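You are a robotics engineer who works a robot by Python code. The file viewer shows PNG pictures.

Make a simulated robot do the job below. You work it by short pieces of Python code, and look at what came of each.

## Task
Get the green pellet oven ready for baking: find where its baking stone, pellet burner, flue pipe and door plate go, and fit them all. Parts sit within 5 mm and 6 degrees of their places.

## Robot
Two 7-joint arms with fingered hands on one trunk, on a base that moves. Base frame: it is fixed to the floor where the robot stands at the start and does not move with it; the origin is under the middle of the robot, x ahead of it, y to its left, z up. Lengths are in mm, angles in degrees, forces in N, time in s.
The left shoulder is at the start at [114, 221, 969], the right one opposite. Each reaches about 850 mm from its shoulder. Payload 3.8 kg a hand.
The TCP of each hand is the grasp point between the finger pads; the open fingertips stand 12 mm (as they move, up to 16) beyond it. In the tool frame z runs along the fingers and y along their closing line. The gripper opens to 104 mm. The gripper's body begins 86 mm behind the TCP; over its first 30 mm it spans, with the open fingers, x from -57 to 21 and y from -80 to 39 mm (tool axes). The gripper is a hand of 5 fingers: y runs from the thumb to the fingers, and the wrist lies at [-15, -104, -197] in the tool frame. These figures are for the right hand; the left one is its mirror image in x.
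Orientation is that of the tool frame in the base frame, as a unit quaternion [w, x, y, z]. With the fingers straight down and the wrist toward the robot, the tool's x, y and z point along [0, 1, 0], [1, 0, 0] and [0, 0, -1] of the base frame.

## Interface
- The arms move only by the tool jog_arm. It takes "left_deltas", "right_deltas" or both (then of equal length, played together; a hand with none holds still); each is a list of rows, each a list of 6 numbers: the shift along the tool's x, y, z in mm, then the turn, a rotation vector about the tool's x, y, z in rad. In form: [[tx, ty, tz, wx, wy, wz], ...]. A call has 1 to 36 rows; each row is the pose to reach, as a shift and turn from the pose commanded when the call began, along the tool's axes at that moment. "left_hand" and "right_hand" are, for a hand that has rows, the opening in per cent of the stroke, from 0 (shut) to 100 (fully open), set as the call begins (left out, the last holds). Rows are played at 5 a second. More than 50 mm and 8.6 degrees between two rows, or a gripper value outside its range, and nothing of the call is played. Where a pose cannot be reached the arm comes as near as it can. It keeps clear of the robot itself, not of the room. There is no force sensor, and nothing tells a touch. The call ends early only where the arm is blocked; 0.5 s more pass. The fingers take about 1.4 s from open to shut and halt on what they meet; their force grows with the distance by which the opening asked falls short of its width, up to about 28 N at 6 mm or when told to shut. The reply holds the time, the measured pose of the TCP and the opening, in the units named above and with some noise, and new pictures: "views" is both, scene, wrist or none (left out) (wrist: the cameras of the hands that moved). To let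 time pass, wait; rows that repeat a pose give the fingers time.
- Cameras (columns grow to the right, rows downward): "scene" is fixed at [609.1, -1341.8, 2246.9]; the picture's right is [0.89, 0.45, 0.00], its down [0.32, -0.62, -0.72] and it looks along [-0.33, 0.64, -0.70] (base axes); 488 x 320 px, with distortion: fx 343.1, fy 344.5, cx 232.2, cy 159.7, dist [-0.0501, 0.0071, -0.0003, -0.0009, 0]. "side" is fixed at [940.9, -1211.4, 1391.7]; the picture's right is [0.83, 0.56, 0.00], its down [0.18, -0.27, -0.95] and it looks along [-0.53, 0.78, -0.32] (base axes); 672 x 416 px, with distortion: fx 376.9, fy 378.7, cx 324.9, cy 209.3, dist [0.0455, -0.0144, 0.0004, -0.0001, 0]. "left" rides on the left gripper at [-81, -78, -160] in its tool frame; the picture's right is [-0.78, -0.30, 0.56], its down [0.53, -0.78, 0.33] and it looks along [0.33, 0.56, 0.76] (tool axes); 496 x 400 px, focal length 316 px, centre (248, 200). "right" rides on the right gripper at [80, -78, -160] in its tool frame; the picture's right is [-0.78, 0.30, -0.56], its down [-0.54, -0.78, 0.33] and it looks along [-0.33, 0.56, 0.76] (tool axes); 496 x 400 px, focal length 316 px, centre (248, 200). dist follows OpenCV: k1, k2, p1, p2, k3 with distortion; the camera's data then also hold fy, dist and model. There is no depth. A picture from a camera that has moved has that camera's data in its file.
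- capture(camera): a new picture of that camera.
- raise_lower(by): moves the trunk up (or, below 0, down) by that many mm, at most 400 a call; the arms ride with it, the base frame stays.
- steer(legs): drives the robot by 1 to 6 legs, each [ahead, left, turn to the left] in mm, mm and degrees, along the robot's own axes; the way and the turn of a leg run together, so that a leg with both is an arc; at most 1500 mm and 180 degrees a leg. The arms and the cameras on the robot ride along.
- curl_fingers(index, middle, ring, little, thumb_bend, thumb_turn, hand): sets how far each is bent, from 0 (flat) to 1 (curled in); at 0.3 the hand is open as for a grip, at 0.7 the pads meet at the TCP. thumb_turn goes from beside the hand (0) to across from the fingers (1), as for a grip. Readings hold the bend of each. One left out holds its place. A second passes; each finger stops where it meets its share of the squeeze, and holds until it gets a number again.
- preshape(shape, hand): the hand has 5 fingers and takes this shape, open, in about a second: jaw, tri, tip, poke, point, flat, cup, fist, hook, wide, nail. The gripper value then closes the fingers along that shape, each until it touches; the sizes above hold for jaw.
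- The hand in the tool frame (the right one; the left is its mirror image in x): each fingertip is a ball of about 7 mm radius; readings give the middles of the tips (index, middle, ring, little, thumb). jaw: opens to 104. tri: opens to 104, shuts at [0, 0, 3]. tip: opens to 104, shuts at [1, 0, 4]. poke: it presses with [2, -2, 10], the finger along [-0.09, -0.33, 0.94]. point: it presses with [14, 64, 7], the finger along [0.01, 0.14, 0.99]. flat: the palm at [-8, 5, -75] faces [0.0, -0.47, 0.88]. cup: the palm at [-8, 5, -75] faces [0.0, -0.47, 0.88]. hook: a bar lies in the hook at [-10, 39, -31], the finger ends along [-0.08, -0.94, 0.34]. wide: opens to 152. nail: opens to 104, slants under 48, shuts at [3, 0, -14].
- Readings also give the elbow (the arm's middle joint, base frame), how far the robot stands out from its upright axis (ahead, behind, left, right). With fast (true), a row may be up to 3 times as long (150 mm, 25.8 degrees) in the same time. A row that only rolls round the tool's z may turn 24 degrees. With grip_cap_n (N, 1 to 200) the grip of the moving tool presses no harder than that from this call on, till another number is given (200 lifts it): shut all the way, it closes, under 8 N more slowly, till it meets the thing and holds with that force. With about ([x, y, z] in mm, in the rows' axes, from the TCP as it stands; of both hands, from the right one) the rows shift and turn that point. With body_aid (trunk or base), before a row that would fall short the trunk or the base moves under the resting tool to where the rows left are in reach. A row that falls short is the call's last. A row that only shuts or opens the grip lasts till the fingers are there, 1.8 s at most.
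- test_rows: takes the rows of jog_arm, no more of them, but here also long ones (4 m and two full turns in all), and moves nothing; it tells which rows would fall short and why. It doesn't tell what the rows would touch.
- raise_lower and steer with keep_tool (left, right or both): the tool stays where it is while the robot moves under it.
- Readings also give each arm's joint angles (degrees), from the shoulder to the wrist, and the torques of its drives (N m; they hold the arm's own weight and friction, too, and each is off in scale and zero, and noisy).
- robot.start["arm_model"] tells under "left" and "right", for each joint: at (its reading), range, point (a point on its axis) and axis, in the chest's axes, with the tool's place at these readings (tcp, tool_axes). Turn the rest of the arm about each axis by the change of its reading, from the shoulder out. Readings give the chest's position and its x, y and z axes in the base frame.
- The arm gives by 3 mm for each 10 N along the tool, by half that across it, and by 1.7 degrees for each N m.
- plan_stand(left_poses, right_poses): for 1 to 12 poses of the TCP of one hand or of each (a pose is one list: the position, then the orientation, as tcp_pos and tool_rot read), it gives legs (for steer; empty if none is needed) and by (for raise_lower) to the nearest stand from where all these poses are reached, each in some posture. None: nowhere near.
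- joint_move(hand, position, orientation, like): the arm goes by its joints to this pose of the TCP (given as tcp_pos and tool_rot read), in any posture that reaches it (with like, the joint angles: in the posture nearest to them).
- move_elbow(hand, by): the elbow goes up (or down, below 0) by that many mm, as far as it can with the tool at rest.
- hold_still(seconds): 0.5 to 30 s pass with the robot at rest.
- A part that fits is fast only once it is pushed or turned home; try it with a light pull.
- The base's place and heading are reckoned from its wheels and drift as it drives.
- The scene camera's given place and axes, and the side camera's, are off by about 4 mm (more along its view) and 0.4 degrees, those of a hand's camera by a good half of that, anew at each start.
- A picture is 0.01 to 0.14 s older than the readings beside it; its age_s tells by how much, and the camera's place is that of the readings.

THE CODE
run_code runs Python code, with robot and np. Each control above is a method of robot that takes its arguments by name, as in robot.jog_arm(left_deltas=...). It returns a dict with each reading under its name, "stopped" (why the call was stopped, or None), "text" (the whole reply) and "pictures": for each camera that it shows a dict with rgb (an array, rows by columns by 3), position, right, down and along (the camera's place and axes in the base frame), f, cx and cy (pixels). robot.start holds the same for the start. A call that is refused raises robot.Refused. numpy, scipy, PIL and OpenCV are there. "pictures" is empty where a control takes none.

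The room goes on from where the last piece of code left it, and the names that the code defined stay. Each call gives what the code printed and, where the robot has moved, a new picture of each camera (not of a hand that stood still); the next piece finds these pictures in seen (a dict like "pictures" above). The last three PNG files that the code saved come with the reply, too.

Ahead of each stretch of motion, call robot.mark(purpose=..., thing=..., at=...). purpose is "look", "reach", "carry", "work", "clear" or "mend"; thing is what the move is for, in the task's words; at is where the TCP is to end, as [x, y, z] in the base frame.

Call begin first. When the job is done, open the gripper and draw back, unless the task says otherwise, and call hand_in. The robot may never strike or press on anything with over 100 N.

Request:
begin()

```text
The code runs in /workdir/runs/start0.
t: 0.0
left_tcp_pos: [530.8, 222.3, 1139.1]
left_tool_rot: [0.0, 0.708, 0.707, -0.001]
left_opening: 103.8
left_shape: jaw
left_bend: [0.3, 0.3, 0.3, 0.3, 0.3, 0.97]
left_fingertips: [[-6.4, 58.1, 2.8], [11.1, 59.5, 3.6], [27.1, 59.6, 0.4], [43.0, 57.2, -19.8], [0.4, -59.7, 3.1]]
left_joint angles: [137.0, 44.6, -56.3, 89.6, 80.7, -115.2, 40.5]
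left_joint torques: [13.08, -3.75, 5.62, -1.29, -0.57, 0.72, 0.04]
left_elbow: [308.6, 409.6, 1076.0]
right_tcp_pos: [466.6, -171.7, 1139.7]
right_tool_rot: [0.0, 0.708, 0.706, 0.0]
right_opening: 103.6
right_shape: jaw
right_bend: [0.3, 0.3, 0.3, 0.3, 0.3, 0.97]
right_fingertips: [[6.0, 58.6, 2.5], [-11.2, 59.4, 3.4], [-27.8, 59.2, 0.2], [-42.8, 57.6, -18.6], [-0.6, -58.6, 1.8]]
right_joint angles: [146.3, 45.7, -63.1, 100.0, -87.0, 115.2, -125.4]
right_joint torques: [9.2, -1.43, 5.46, -2.06, -0.61, -0.38, 0.26]
right_elbow: [290.7, -411.0, 1108.0]
trunk travel left (down, up): [-75.0, 381.0]
robot x, y, heading: [0.4, 0.5, -0.1]
stands out: [607.0, 317.0, 487.0, 489.0]
chest position: [77.5, -0.2, 984.7]
chest axes: [[0.9295, 0.0, -0.3689], [0.0, 1.0, 0.0], [0.3689, 0.0, 0.9295]]
at 0 s; pictures: scene, right, left, side
```

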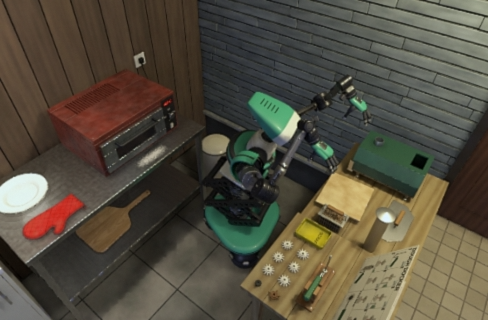

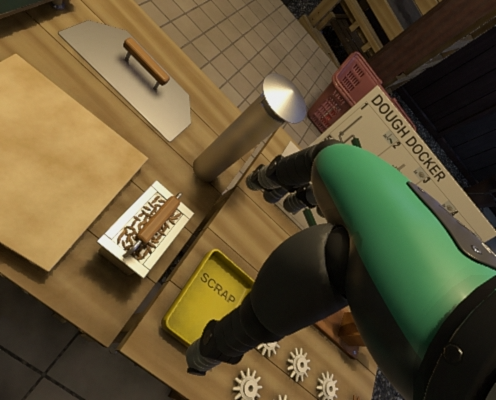

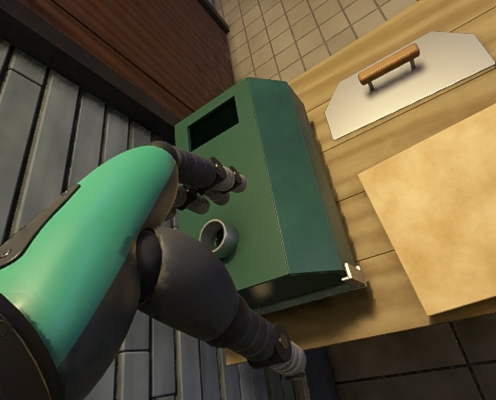

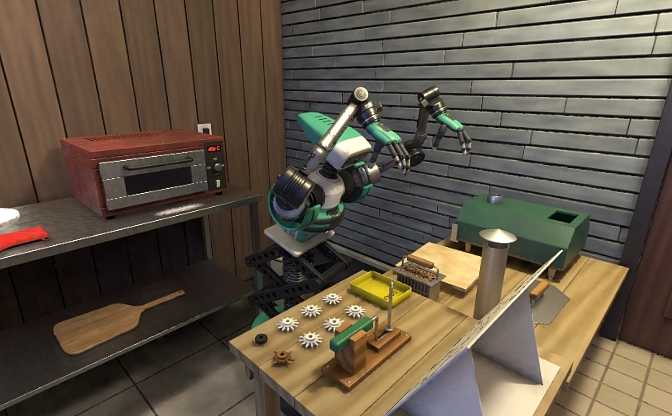

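```python
from PIL import Image
import cv2, json, os
print(os.listdir('.'))
S=robot.start
print(S.keys())
for k,p in S['pictures'].items():
    print(k,{a:(b if a!='rgb' else b.shape) for a,b in p.items()})
print(S['arm_model'])
def up(rgb,box=None,s=3,name='a.png'):
    im=Image.fromarray(np.asarray(rgb).astype('uint8'))
    if box: im=im.crop(box)
    im=im.resize((int(im.width*s),int(im.height*s)),Image.BICUBIC)
    im.save(name)
up(S['pictures']['scene']['rgb'],(290,110,470,290),6,'a.png')
up(S['pictures']['side']['rgb'],(370,170,640,350),5,'b.png')
up(S['pictures']['left']['rgb'],None,2.5,'c.png')
```

```text
['now.json', '.link', '.new', '.mark', '.shown', 'printed.txt', 'pics']
dict_keys(['stopped', 'text', 't', 'left_tcp_pos', 'left_tool_rot', 'left_opening', 'left_shape', 'left_bend', 'left_fingertips', 'left_joint angles', 'left_joint torques', 'left_elbow', 'right_tcp_pos', 'right_tool_rot', 'right_opening', 'right_shape', 'right_bend', 'right_fingertips', 'right_joint angles', 'right_joint torques', 'right_elbow', 'trunk travel left (down, up)', 'robot x, y, heading', 'stands out', 'chest position', 'chest axes', 'pictures', 'arm_model'])
scene {'position': array([  609.1, -1341.8,  2246.9]), 'right': array([0.891, 0.454, 0.   ]), 'down': array([ 0.3158, -0.6197, -0.7185]), 'along': array([-0.3262,  0.6402, -0.6955]), 'f': 343.1, 'cx': 232.2, 'cy': 159.7, 'fy': 344.5, 'dist': array([-0.0501,  0.0071, -0.0003, -0.0009,  0.    ]), 'model': 'radial', 'age_s': 0.038, 'rgb': (320, 488, 3)}
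right {'position': array([ 388.5,  -92.3, 1299.1]), 'right': array([ 0.2972, -0.7761,  0.5563]), 'down': array([-0.7768, -0.5352, -0.3317]), 'along': array([ 0.5551, -0.3336, -0.7619]), 'f': 316.2, 'cx': 248.0, 'cy': 200.0, 'age_s': 0.024, 'rgb': (400, 496, 3)}
left {'position': array([ 453.7,  141. , 1299.4]), 'right': array([-0.2941, -0.7765, -0.5573]), 'down': array([-0.777 ,  0.5338, -0.3338]), 'along': array([ 0.5566,  0.3349, -0.7603]), 'f': 316.2, 'cx': 248.0, 'cy': 200.0, 'age_s': 0.028, 'rgb': (400, 496, 3)}
side {'position': array([  940.9, -1211.4,  1391.7]), 'right': array([0.8283, 0.5603, 0.    ]), 'down': array([ 0.1797, -0.2657, -0.9472]), 'along': array([-0.5307,  0.7845, -0.3208]), 'f': 376.9, 'cx': 324.9, 'cy': 209.3, 'fy': 378.7, 'dist': array([ 0.0455, -0.0144,  0.0004, -0.0001,  0.    ]), 'model': 'radial', 'age_s': 0.025, 'rgb': (416, 672, 3)}
{'left': {'at': [137.02, 44.59, -56.25, 89.62, 80.66, -115.17, 40.48], 'range': [[-66.0, 170.0], [-23.0, 147.0], [-147.0, 147.0], [2.0, 144.0], [-164.0, 164.0], [-115.0, 115.0], [-172.0, 172.0]], 'point': [[39.6, 152.1, 0.1], [39.6, 221.1, 0.2], [82.1, 282.6, 45.8], [181.0, 408.6, 176.2], [194.8, 367.8, 276.4], [193.6, 236.8, 456.8], [240.6, 236.8, 428.3]], 'axis': [[0.0, -1.0, 0.0], [-0.7318, 0.0, 0.6815], [-0.4853, -0.7021, -0.5211], [0.8743, -0.3956, -0.2813], [0.0055, 0.5875, -0.8092], [-0.3371, -0.7608, -0.5546], [-0.8544, -0.0002, 0.5196]], 'slides': [False, False, False, False, False, False, False], 'tcp': [363.6, 221.8, 312.2], 'tool_axes': [[-0.0003, 1.0, -0.0001], [0.9292, 0.0003, 0.3697], [0.3697, 0.0, -0.9292]]}, 'right': {'at': [146.29, 45.72, -63.05, 100.02, -87.05, 115.16, -125.45], 'range': [[-66.0, 170.0], [-23.0, 147.0], [-147.0, 147.0], [2.0, 144.0], [-164.0, 164.0], [-115.0, 115.0], [-172.0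, 172.0]], 'point': [[39.6, -152.1, 0.1], [39.6, -221.1, 0.1], [73.5, -283.8, 51.0], [152.0, -411.8, 192.9], [153.7, -352.0, 284.1], [133.6, -187.6, 433.4], [180.5, -187.6, 404.8]], 'axis': [[0.0, -1.0, 0.0], [0.8321, 0.0, -0.5547], [0.3872, -0.716, 0.5809], [-0.9217, -0.3164, 0.2245], [-0.0901, 0.7374, 0.6694], [-0.4243, 0.5797, -0.6957], [0.8538, 0.0002, -0.5205]], 'slides': [False, False, False, False, False, False, False], 'tcp': [303.4, -172.5, 288.6], 'tool_axes': [[-0.0004, 1.0, -0.0002], [0.9296, 0.0004, 0.3686], [0.3686, 0.0, -0.9296]]}}
at 0 s; pictures: a.png, b.png, c.png
```

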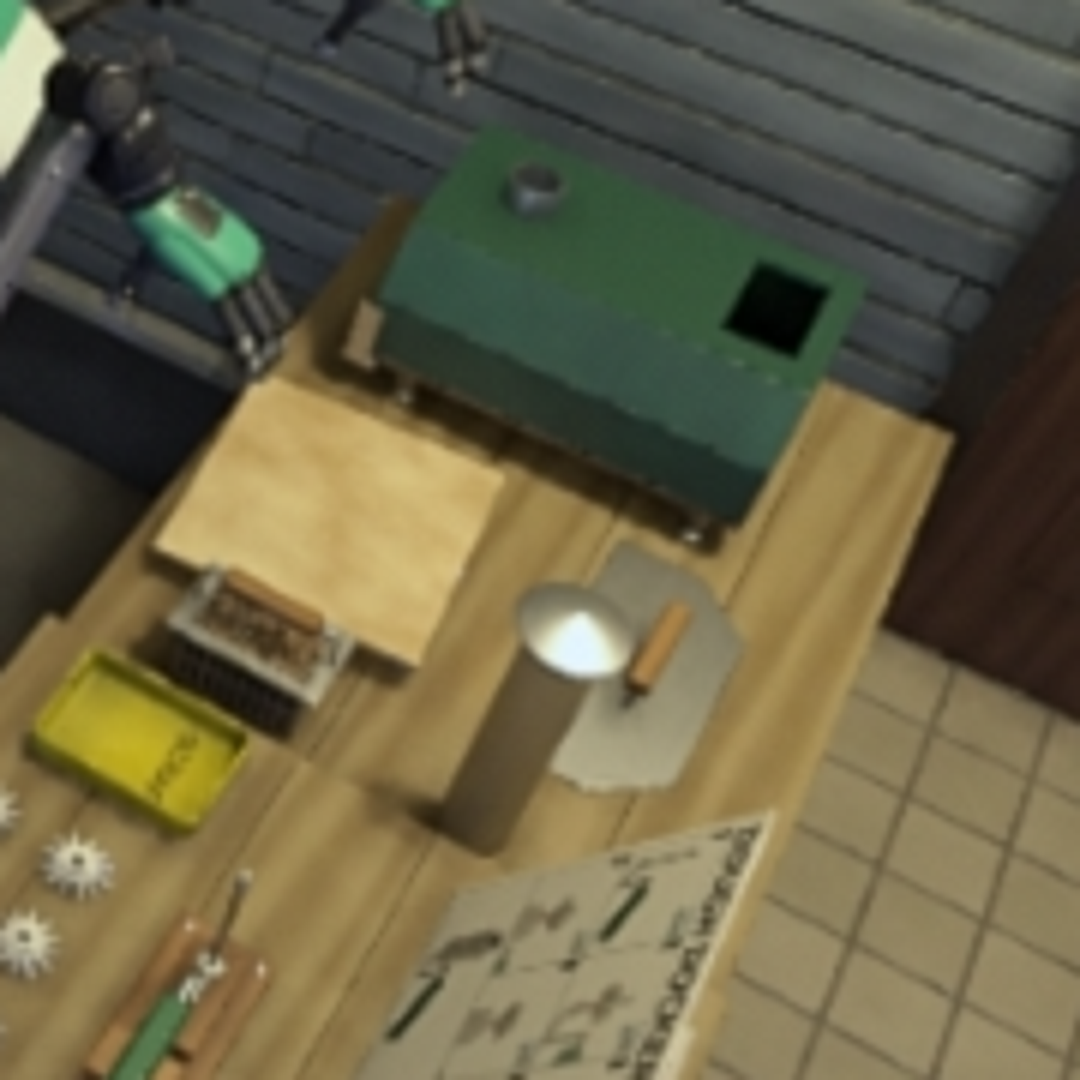

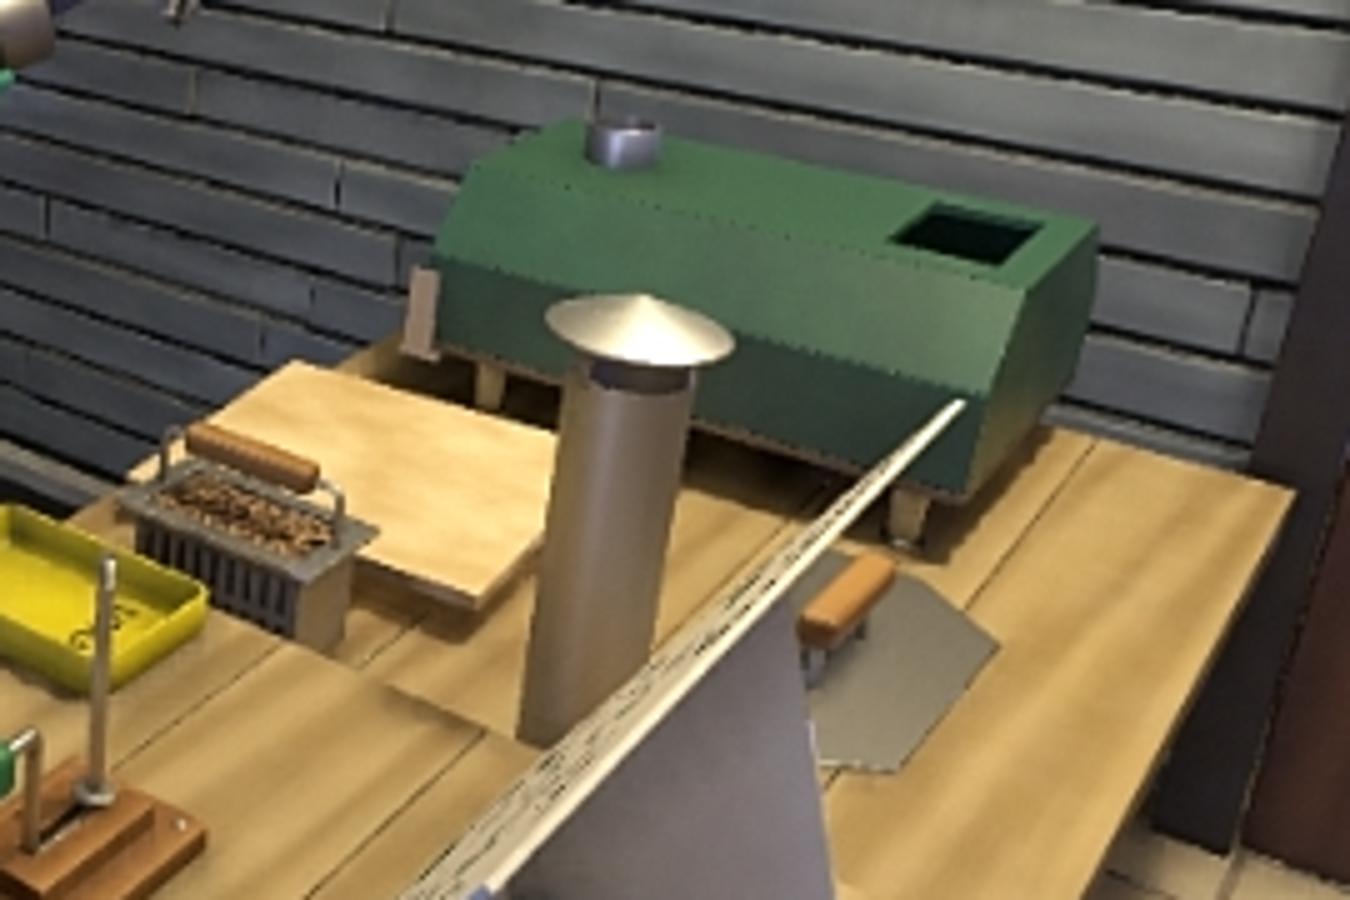

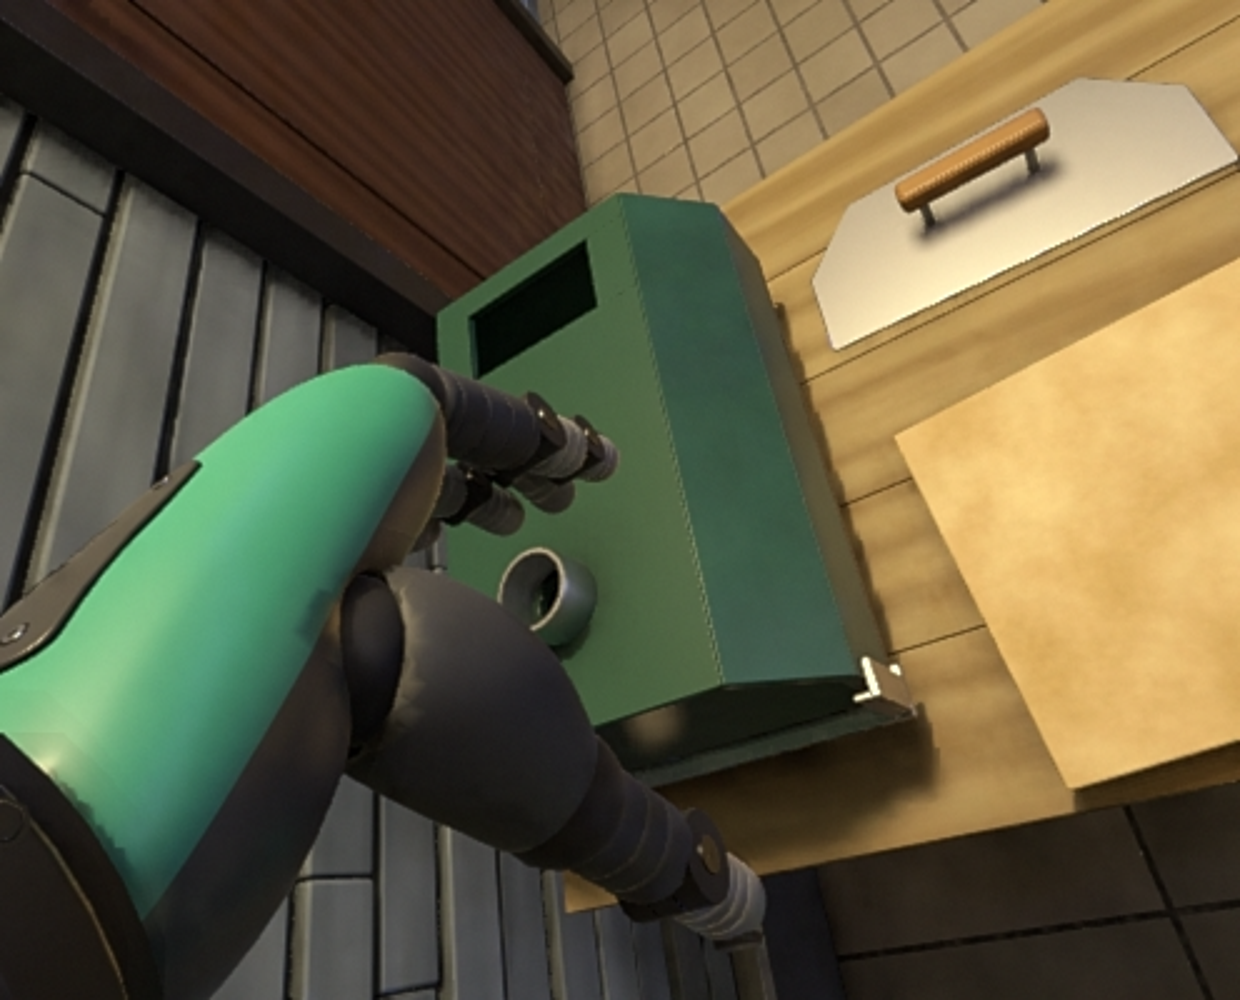

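```python
def grab(cam,n=6):
    ims=[];p=None
    for i in range(n):
        r=robot.capture(camera=cam)
        p=r['pictures'][cam]
        ims.append(np.asarray(p['rgb']).astype(float))
    q=dict(p); q['rgb']=np.mean(ims,0)
    return q
P0={c:grab(c) for c in ['scene','side','left','right']}
up(P0['right']['rgb'],(0,0,330,330),4,'a.png')
up(P0['left']['rgb'],(200,200,420,400),6,'b.png')
up(P0['side']['rgb'],(380,225,490,310),10,'c.png')
print({c:(P0[c]['position'],P0[c]['along']) for c in P0})
```

```text
{'scene': (array([  609.1, -1341.8,  2246.9]), array([-0.3262,  0.6402, -0.6955])), 'side': (array([  940.9, -1211.4,  1391.7]), array([-0.5307,  0.7845, -0.3208])), 'left': (array([ 453.7,  141. , 1299.4]), array([ 0.5566,  0.3349, -0.7603])), 'right': (array([ 388.5,  -92.3, 1299.1]), array([ 0.5551, -0.3336, -0.7619]))}
at 0 s; pictures: a.png, b.png, c.png
```

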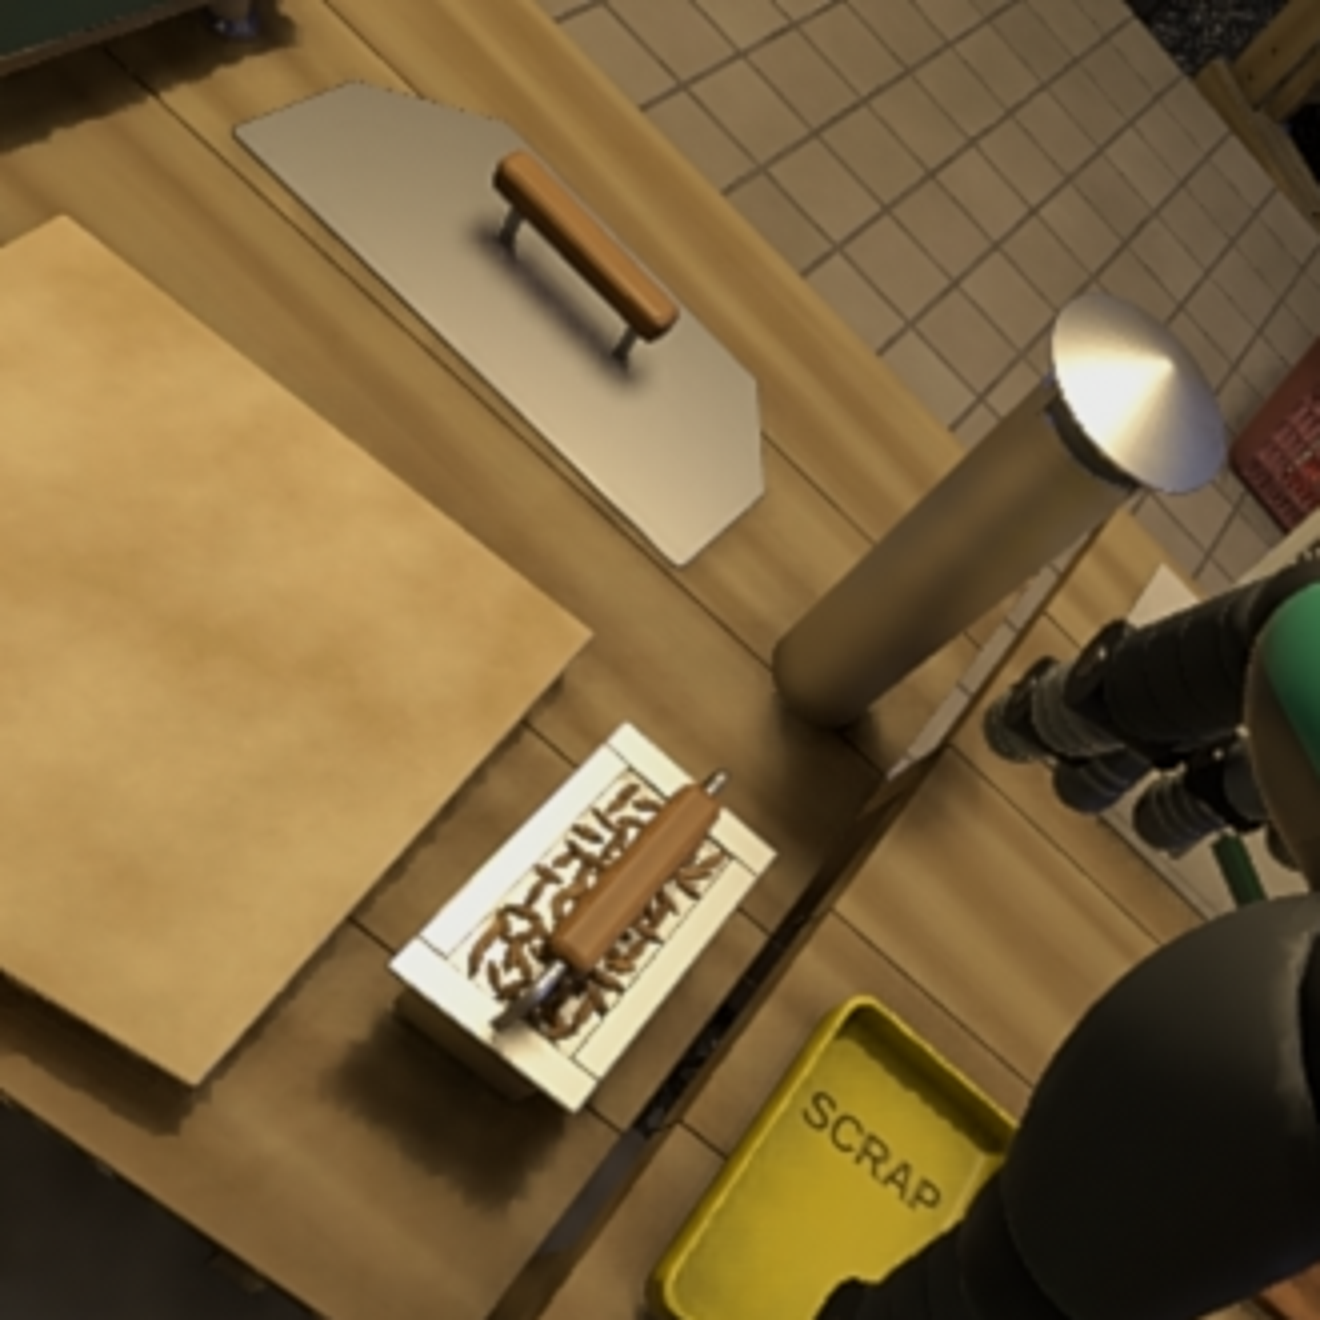

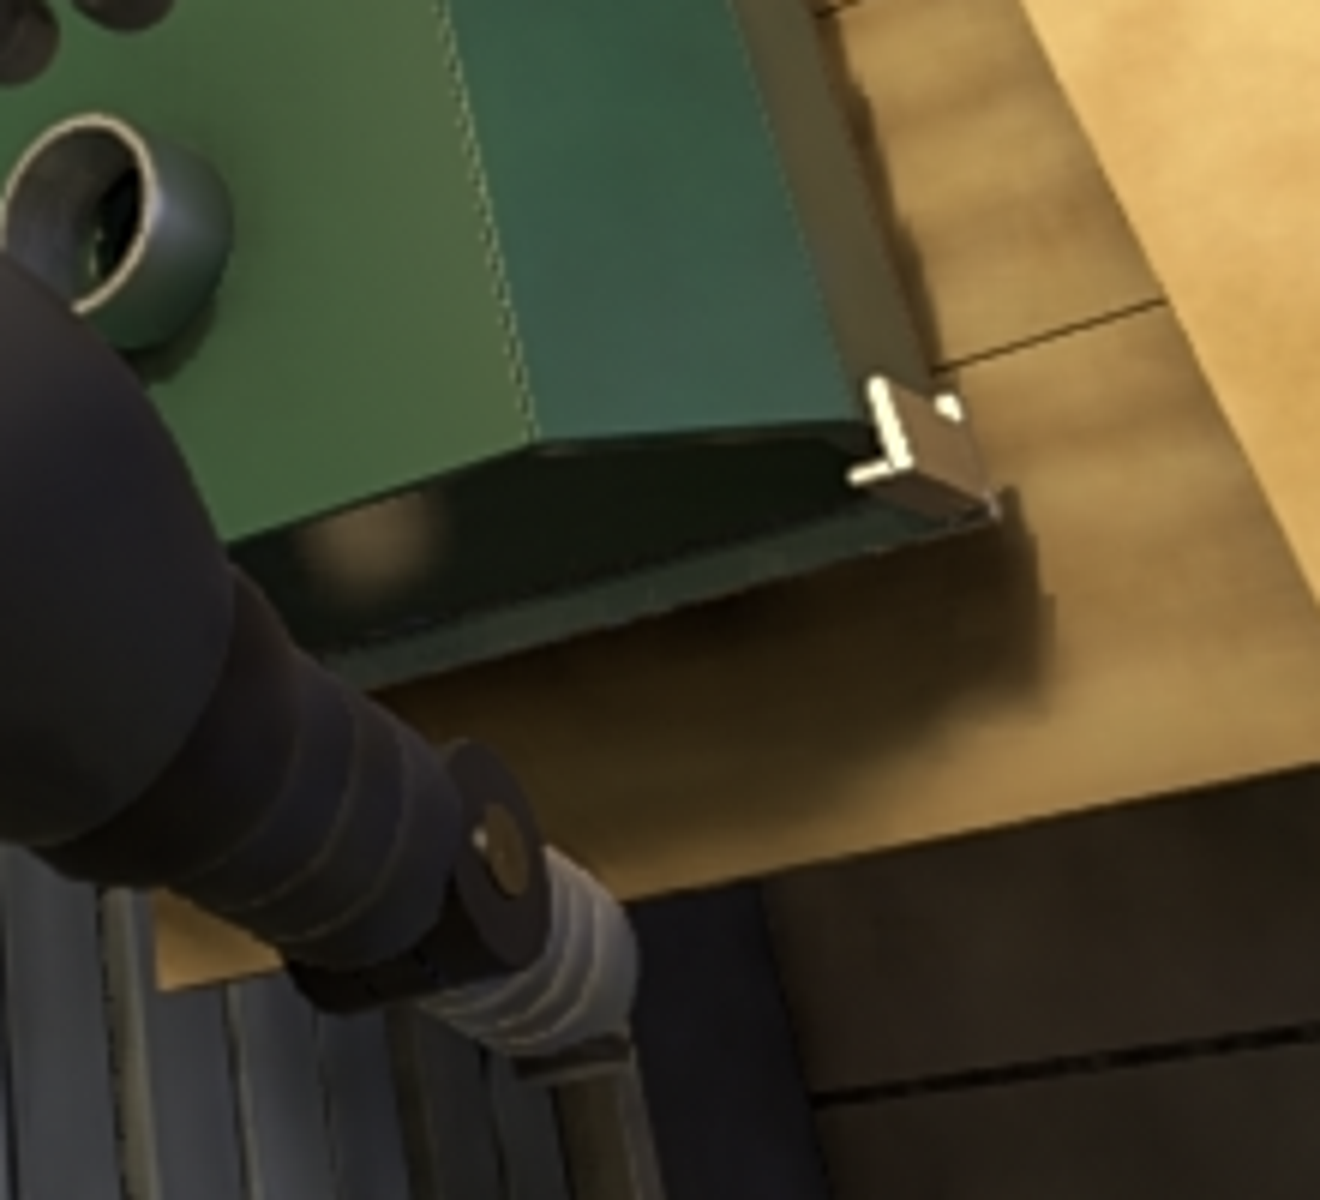

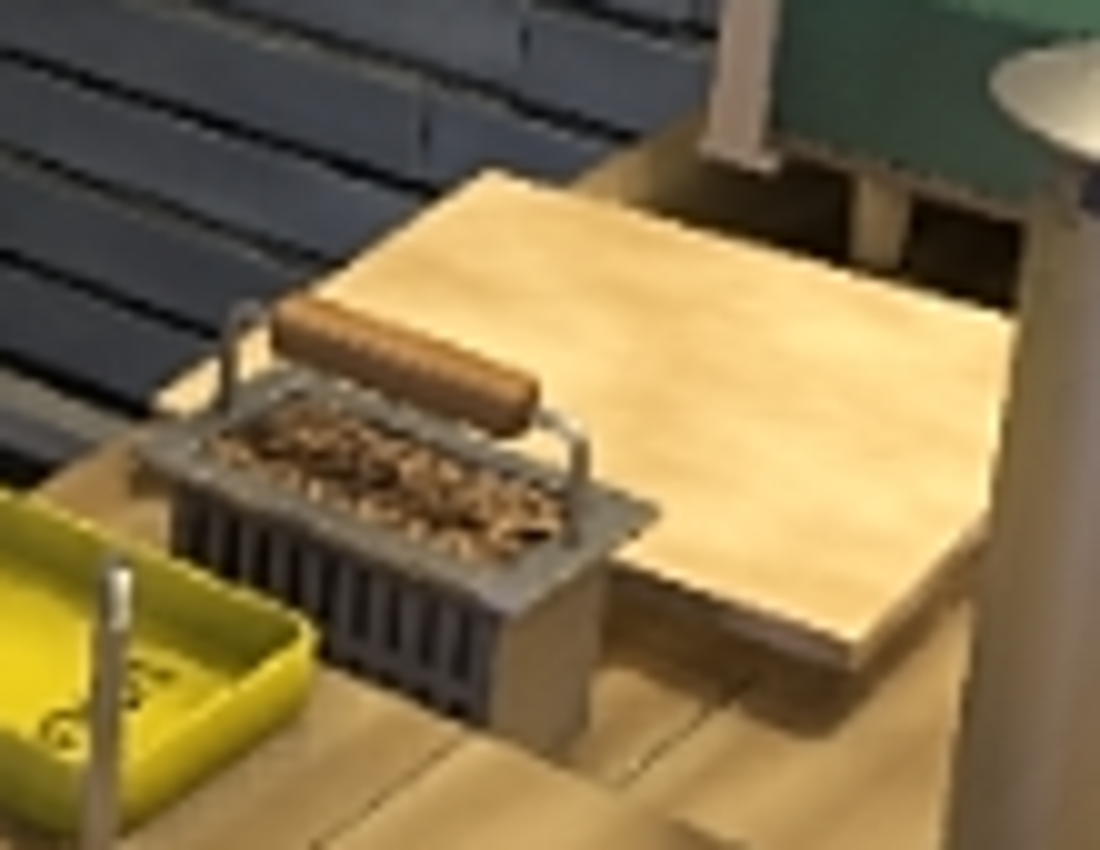

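```python
from scipy.spatial.transform import Rotation as Rot
from scipy.optimize import least_squares
np.set_printoptions(precision=1,suppress=True,linewidth=160)
def camR(p):
    R=np.array([p['right'],p['down'],p['along']],float)
    u,s,vt=np.linalg.svd(R); return u@vt
def K(p): return np.array([[p['f'],0,p['cx']],[0,p.get('fy',p['f']),p['cy']],[0,0,1.]])
def D(p): return np.array(p.get('dist',np.zeros(5)),float)
def proj(p,X):
    X=np.atleast_2d(np.array(X,float))
    Xc=(X-np.array(p['position']))@camR(p).T
    x=Xc[:,0]/Xc[:,2]; y=Xc[:,1]/Xc[:,2]
    k1,k2,p1,p2,k3=D(p); r2=x*x+y*y; c=1+k1*r2+k2*r2**2+k3*r2**3
    xd=x*c+2*p1*x*y+p2*(r2+2*x*x); yd=y*c+p1*(r2+2*y*y)+2*p2*x*y
    return np.stack([xd*p['f']+p['cx'],yd*p.get('fy',p['f'])+p['cy']],1)
def ray(p,uv):
    n=cv2.undistortPoints(np.array([[uv]],float),K(p),D(p))[0,0]
    d=camR(p).T@np.array([n[0],n[1],1]); return np.array(p['position'],float),d/np.linalg.norm(d)
def onz(p,uv,z):
    o,d=ray(p,uv); return o+d*(z-o[2])/d[2]
def onplane(p,uv,pt,n):
    o,d=ray(p,uv); n=np.array(n,float); return o+d*((np.array(pt)-o)@n)/(d@n)
def tri(obs):
    A=np.zeros((3,3));b=np.zeros(3)
    for p,uv in obs:
        o,d=ray(p,uv); M=np.eye(3)-np.outer(d,d); A+=M;b+=M@o
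    X=np.linalg.solve(A,b)
    f=lambda X: np.concatenate([proj(p,X)[0]-uv for p,uv in obs])
    r=least_squares(f,X); return r.x,r.fun
# pixel convention: px centre (i) => crop coordinate (i+0.5)*s
def px(x,y,box=(0,0),s=1): return np.array([box[0]+x/s-0.5,box[1]+y/s-0.5])
sc=lambda x,y:(P0['scene'],px(x,y,(290,110),6))
sd=lambda x,y:(P0['side'],px(x,y,(370,170),5))
lf=lambda x,y:(P0['left'],px(x,y,(0,0),2.5))
rt=lambda x,y:(P0['right'],px(x,y,(0,0),4))
pts={
'stone far-left':[sc(505,475),lf(895,436),rt(64,214)],
'stone far-right':[sc(415,663),sd(476,597),rt(594,634)],
'stone near-right':[sc(155,545),sd(127,472),rt(195,1085)],
'stone near-left':[sc(262,378),sd(295,361),lf(1073,788)],
'door BL':[lf(835,349),rt(235,131)],
'door BR':[lf(1238,160),rt(680,567)],
'door R2':[lf(1187,86),rt(765,490),sd(897,771)],
'door R3':[lf(1080,78),rt(756,380),sd(999,648),sc(745,650)],
'door L2':[lf(812,282),rt(352,82)],
'door L3':[lf(848,206),rt(505,122)],
'flue tip':[sd(642,294),rt(1168,366),sc(580,622)],
'hatch far-right':[lf(587,240),sd(1003,266),sc(798,357)],
'hatch near-right':[lf(597,307),sd(887,241),sc(724,325)],
'hatch far-left':[lf(469,316),sd(1047,222),sc(831,288)],
'top near-right':[lf(722,685),sd(472,166),sc(415,222)],
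'top far-right':[lf(620,194),sd(1026,289),sc(812,392)],
'top far-left':[lf(437,312),sd(1099,224),sc(866,280)],
'shoulder far-right':[lf(717,205),sd(988,397),sc(768,472)],
'burner fl near-right':[rt(576,1112),sd(118,500)],
'burner fl far-right':[rt(776,853),sd(302,578)],
'burner fl far-left':[rt(626,722),sd(382,529)],
'table near-left':[lf(566,912),sc(388,200)],
'table far-left':[sd(1297,490),sc(953,435)],
}
for k,o in pts.items():
    X,r=tri(o); print(k,X,r)
```

```text
stone far-left [742.2 153.6 784.6] [-1.2  0.4 -0.2  0.1  0.3 -0.2]
stone far-right [ 717.4 -101.9  778.6] [-0.5  1.2  0.  -0.5 -0.1 -0.2]
stone near-right [472.7 -76.2 782.8] [-0.5  0.5  0.3 -0.3 -0.  -0. ]
stone near-left [500.2 177.6 782.2] [-1.1  0.1 -0.7 -0.1 -0.3 -0.3]
door BL [858.6 155.4 751.6] [ 0.1  0.2  0.2 -0.1]
door BR [ 797.7 -119.6  752.6] [ 0.2  0.4  0.4 -0.3]
door R2 [ 911.4 -145.3  729.9] [ -9.9  -4.    6.1  -2.6 -17.9   7.9]
door R3 [940.9 -87.8 781.2] [ -9.9  -6.8   1.9 -11.9 -20.6  10.2 -11.1  17.2]
door L2 [930.1 140.8 753. ] [ 0.2  0.4  0.3 -0.3]
door L3 [975.7  81.3 753.6] [ 0.2  0.4  0.3 -0.3]
flue tip [ 798.7 -213.1 1029.7] [-0.8  1.5  0.4 -1.  -0.8 -0.4]
hatch far-right [945.9 256.6 929.9] [-1.5 -0.7 -1.2  1.  -1.1  2.2]
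hatch near-right [878.  269.3 931.2] [-1.2 -0.5 -0.8  0.6 -1.3  1.8]
hatch far-left [967.1 373.5 931.2] [-1.2 -0.5 -0.8  1.  -0.7  1.4]
top near-right [591.1 286.8 932.4] [-0.5 -0.3 -0.9  0.1 -1.   0.9]
top far-right [961.2 218.1 930.2] [-1.3 -0.6 -0.9  0.7 -1.1  1.9]
top far-left [998.6 402.2 930.9] [-0.6 -0.1 -0.3  0.1 -0.3  1.3]
shoulder far-right [952.5 167.2 870.8] [-1.2 -0.6 -1.2  0.5 -0.6  1.8]
burner fl near-right [ 512.8 -189.2  820.8] [-0.  -0.1 -0.2  0. ]
burner fl far-right [ 646.2 -214.2  821.5] [-0.1  0.8  1.3 -0.4]
burner fl far-left [ 663.3 -131.4  820.3] [ 0.  -0.1 -0.2  0.1]
table near-left [559.9 549.6 750.6] [ 0.1  0.1  0.4 -0.1]
table far-left [1152.7  469.4  736.3] [ 0.2 -0.  -0.3 -0. ]
at 0 s; pictures: none, as the robot has not moved
```

```python
def rect(p,z,xr,yr,s=1.5,grid=50,name=None):
    # top view: up = +x, left = +y
    H=int((xr[1]-xr[0])*s);W=int((yr[1]-yr[0])*s)
    vv,uu=np.mgrid[0:H,0:W]
    X=np.stack([xr[1]-vv/s,yr[1]-uu/s,np.full(uu.shape,z,float)],-1).reshape(-1,3)
    uv=proj(p,X).astype(np.float32).reshape(H,W,2)
    im=cv2.remap(np.asarray(p['rgb']).astype(np.float32),uv[...,0],uv[...,1],cv2.INTER_CUBIC).clip(0,255).astype('uint8').copy()
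    if grid:
        ov=im.copy()
        for x in range(int(np.ceil(xr[0]/grid))*grid,int(xr[1]),grid):
            v=int((xr[1]-x)*s); cv2.line(ov,(0,v),(W,v),(0,255,255),1); cv2.putText(im,str(x),(2,v-2),0,0.45,(255,255,255),1)
        for y in range(int(np.ceil(yr[0]/grid))*grid,int(yr[1]),grid):
            u=int((yr[1]-y)*s); cv2.line(ov,(u,0),(u,H),(0,255,255),1); cv2.putText(im,str(y),(u+2,12),0,0.45,(255,255,255),1)
        im=cv2.addWeighted(im,0.75,ov,0.25,0)
    if name: Image.fromarray(im).save(name)
    return im
rect(P0['right'],750,(380,1100),(-500,300),1.5,name='a.png')
rect(P0['left'],750,(380,1100),(-200,600),1.5,name='b.png')
rect(P0['scene'],750,(300,1200),(-700,700),0.9,100,name='c.png')
```

```text
at 0 s; pictures: a.png, b.png, c.png
```

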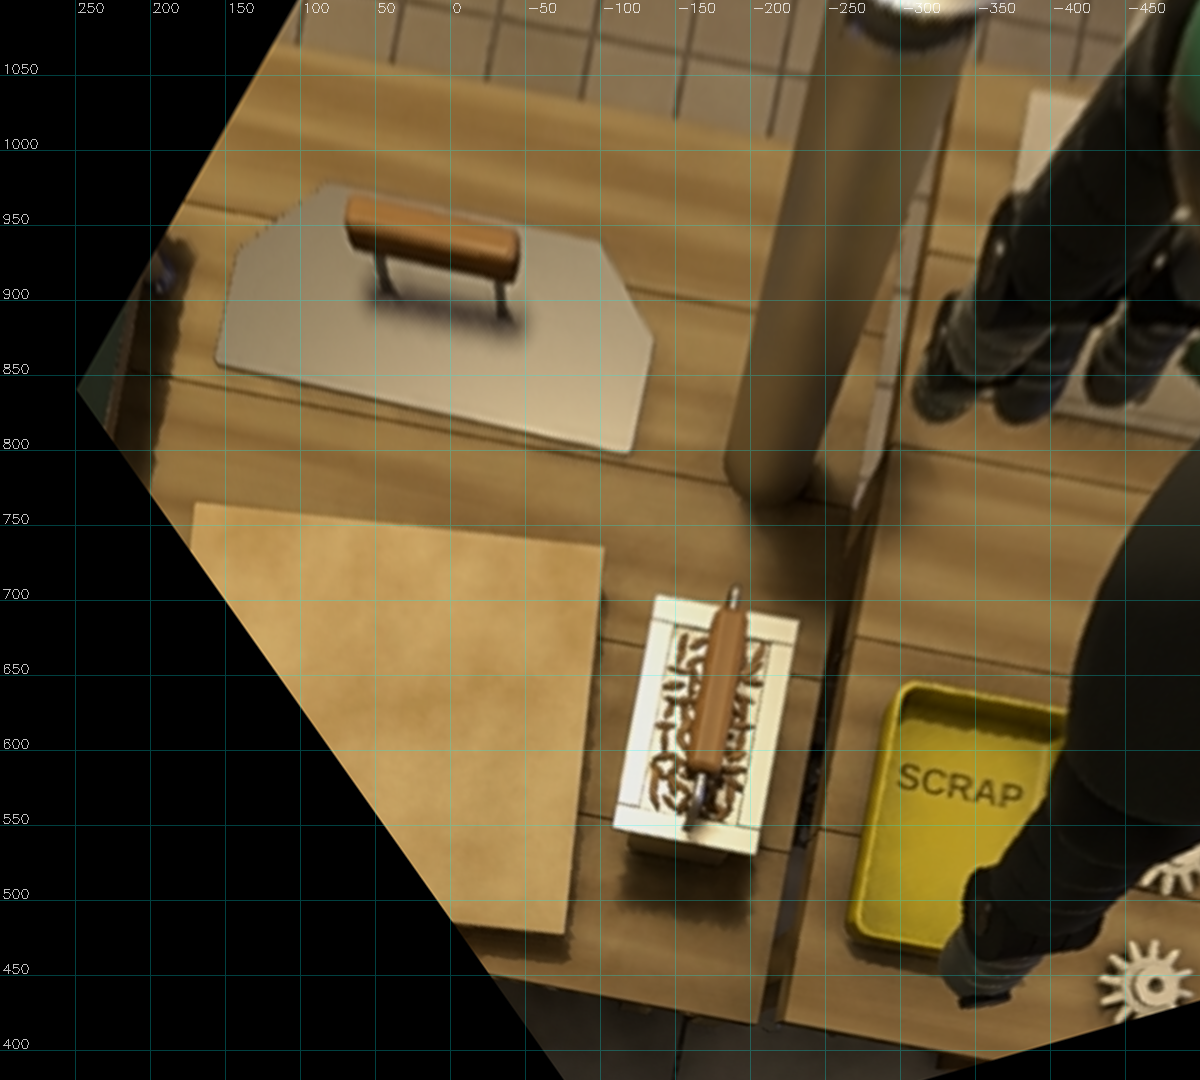

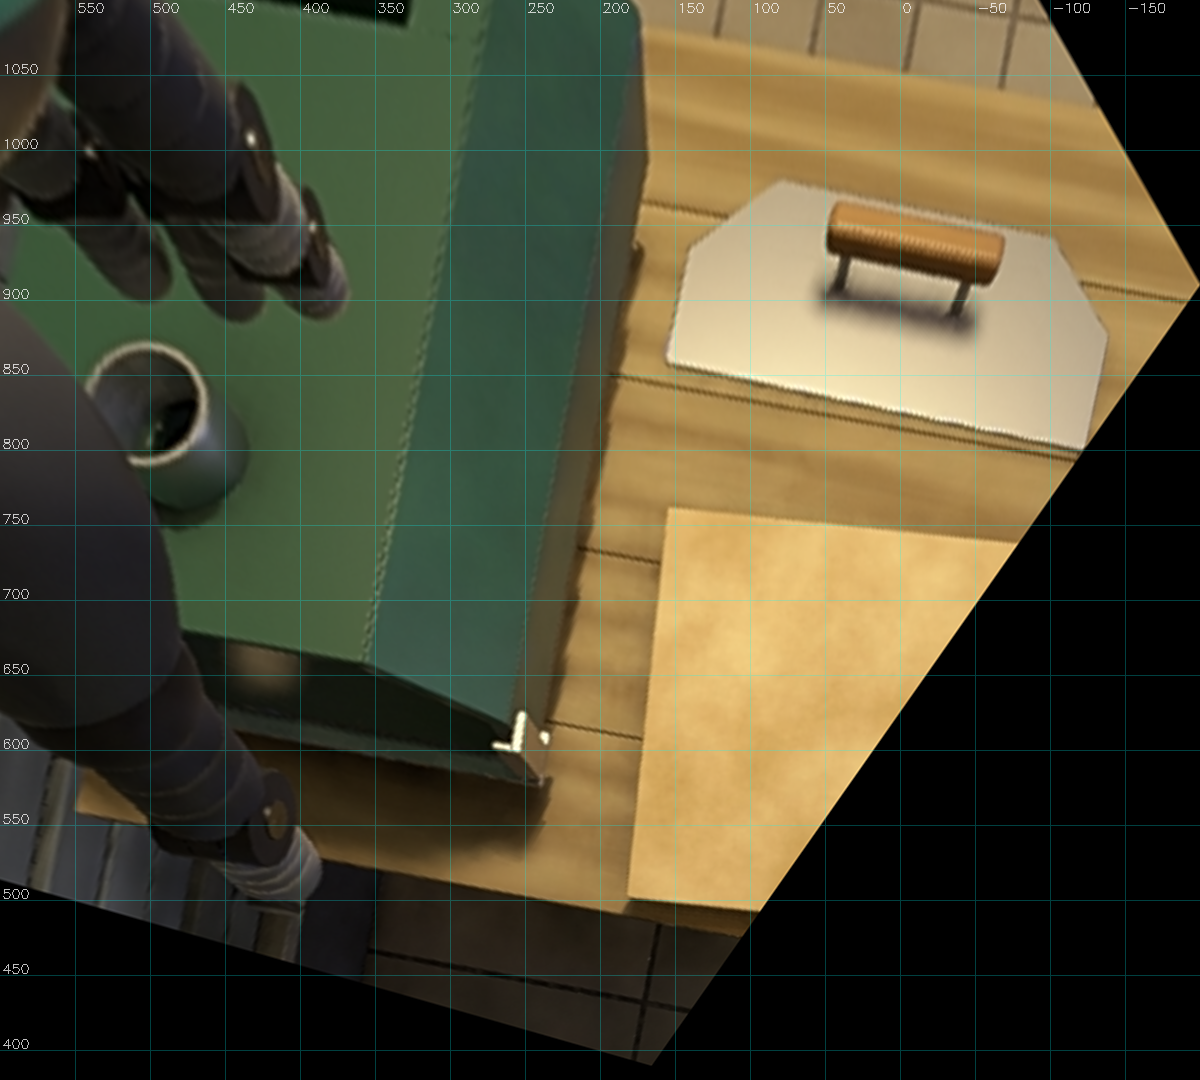

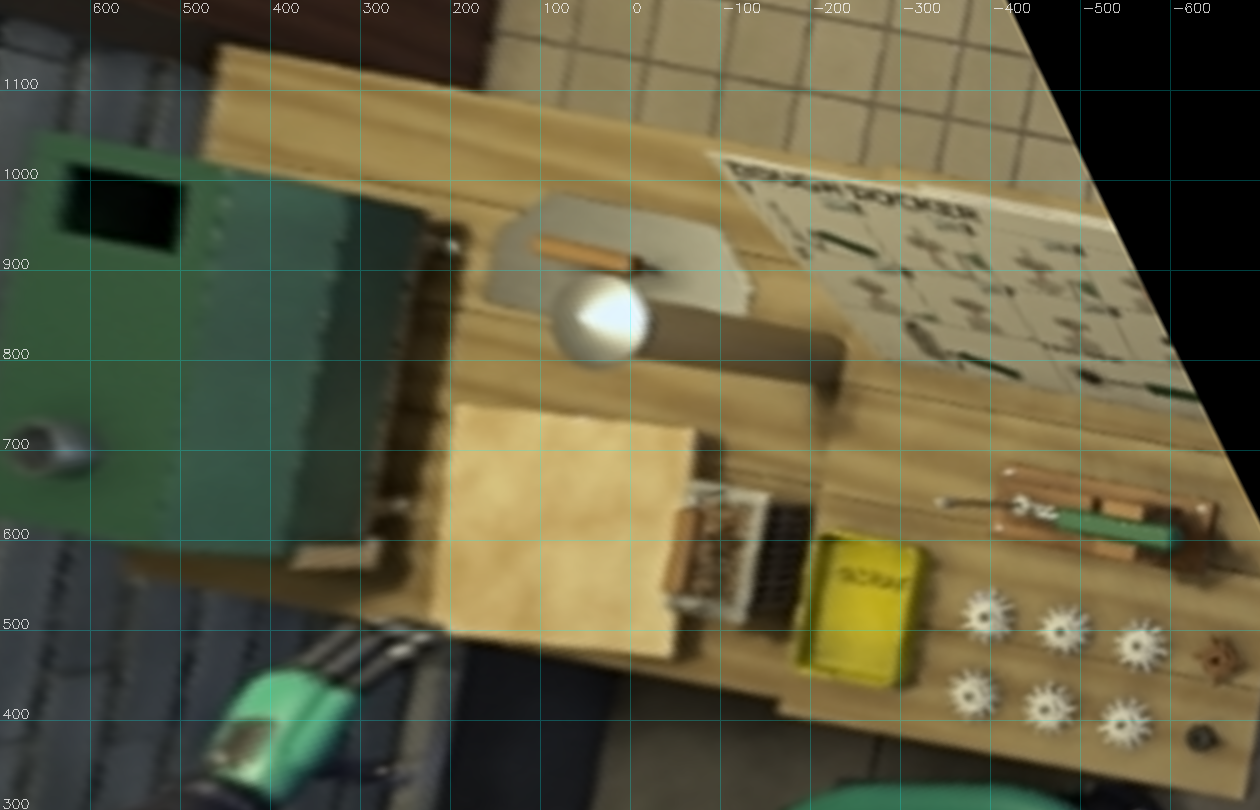

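```python
rect(P0['scene'],0,(-900,1300),(-900,1300),0.5,100,name='a.png')
up(P0['scene']['rgb'],(160,60,400,320),5,'b.png')
up(P0['side']['rgb'],(200,70,500,416),3.5,'c.png')
for uv in [(835,950),(822,880),(850,995)]:
    print(onz(P0['left'],px(*uv,(0,0),2.5),0))
```

```text
[496.2 646.3   0. ]
[587.9 622.5   0. ]
[437.9 651.1   0. ]
at 0 s; pictures: a.png, b.png, c.png
```

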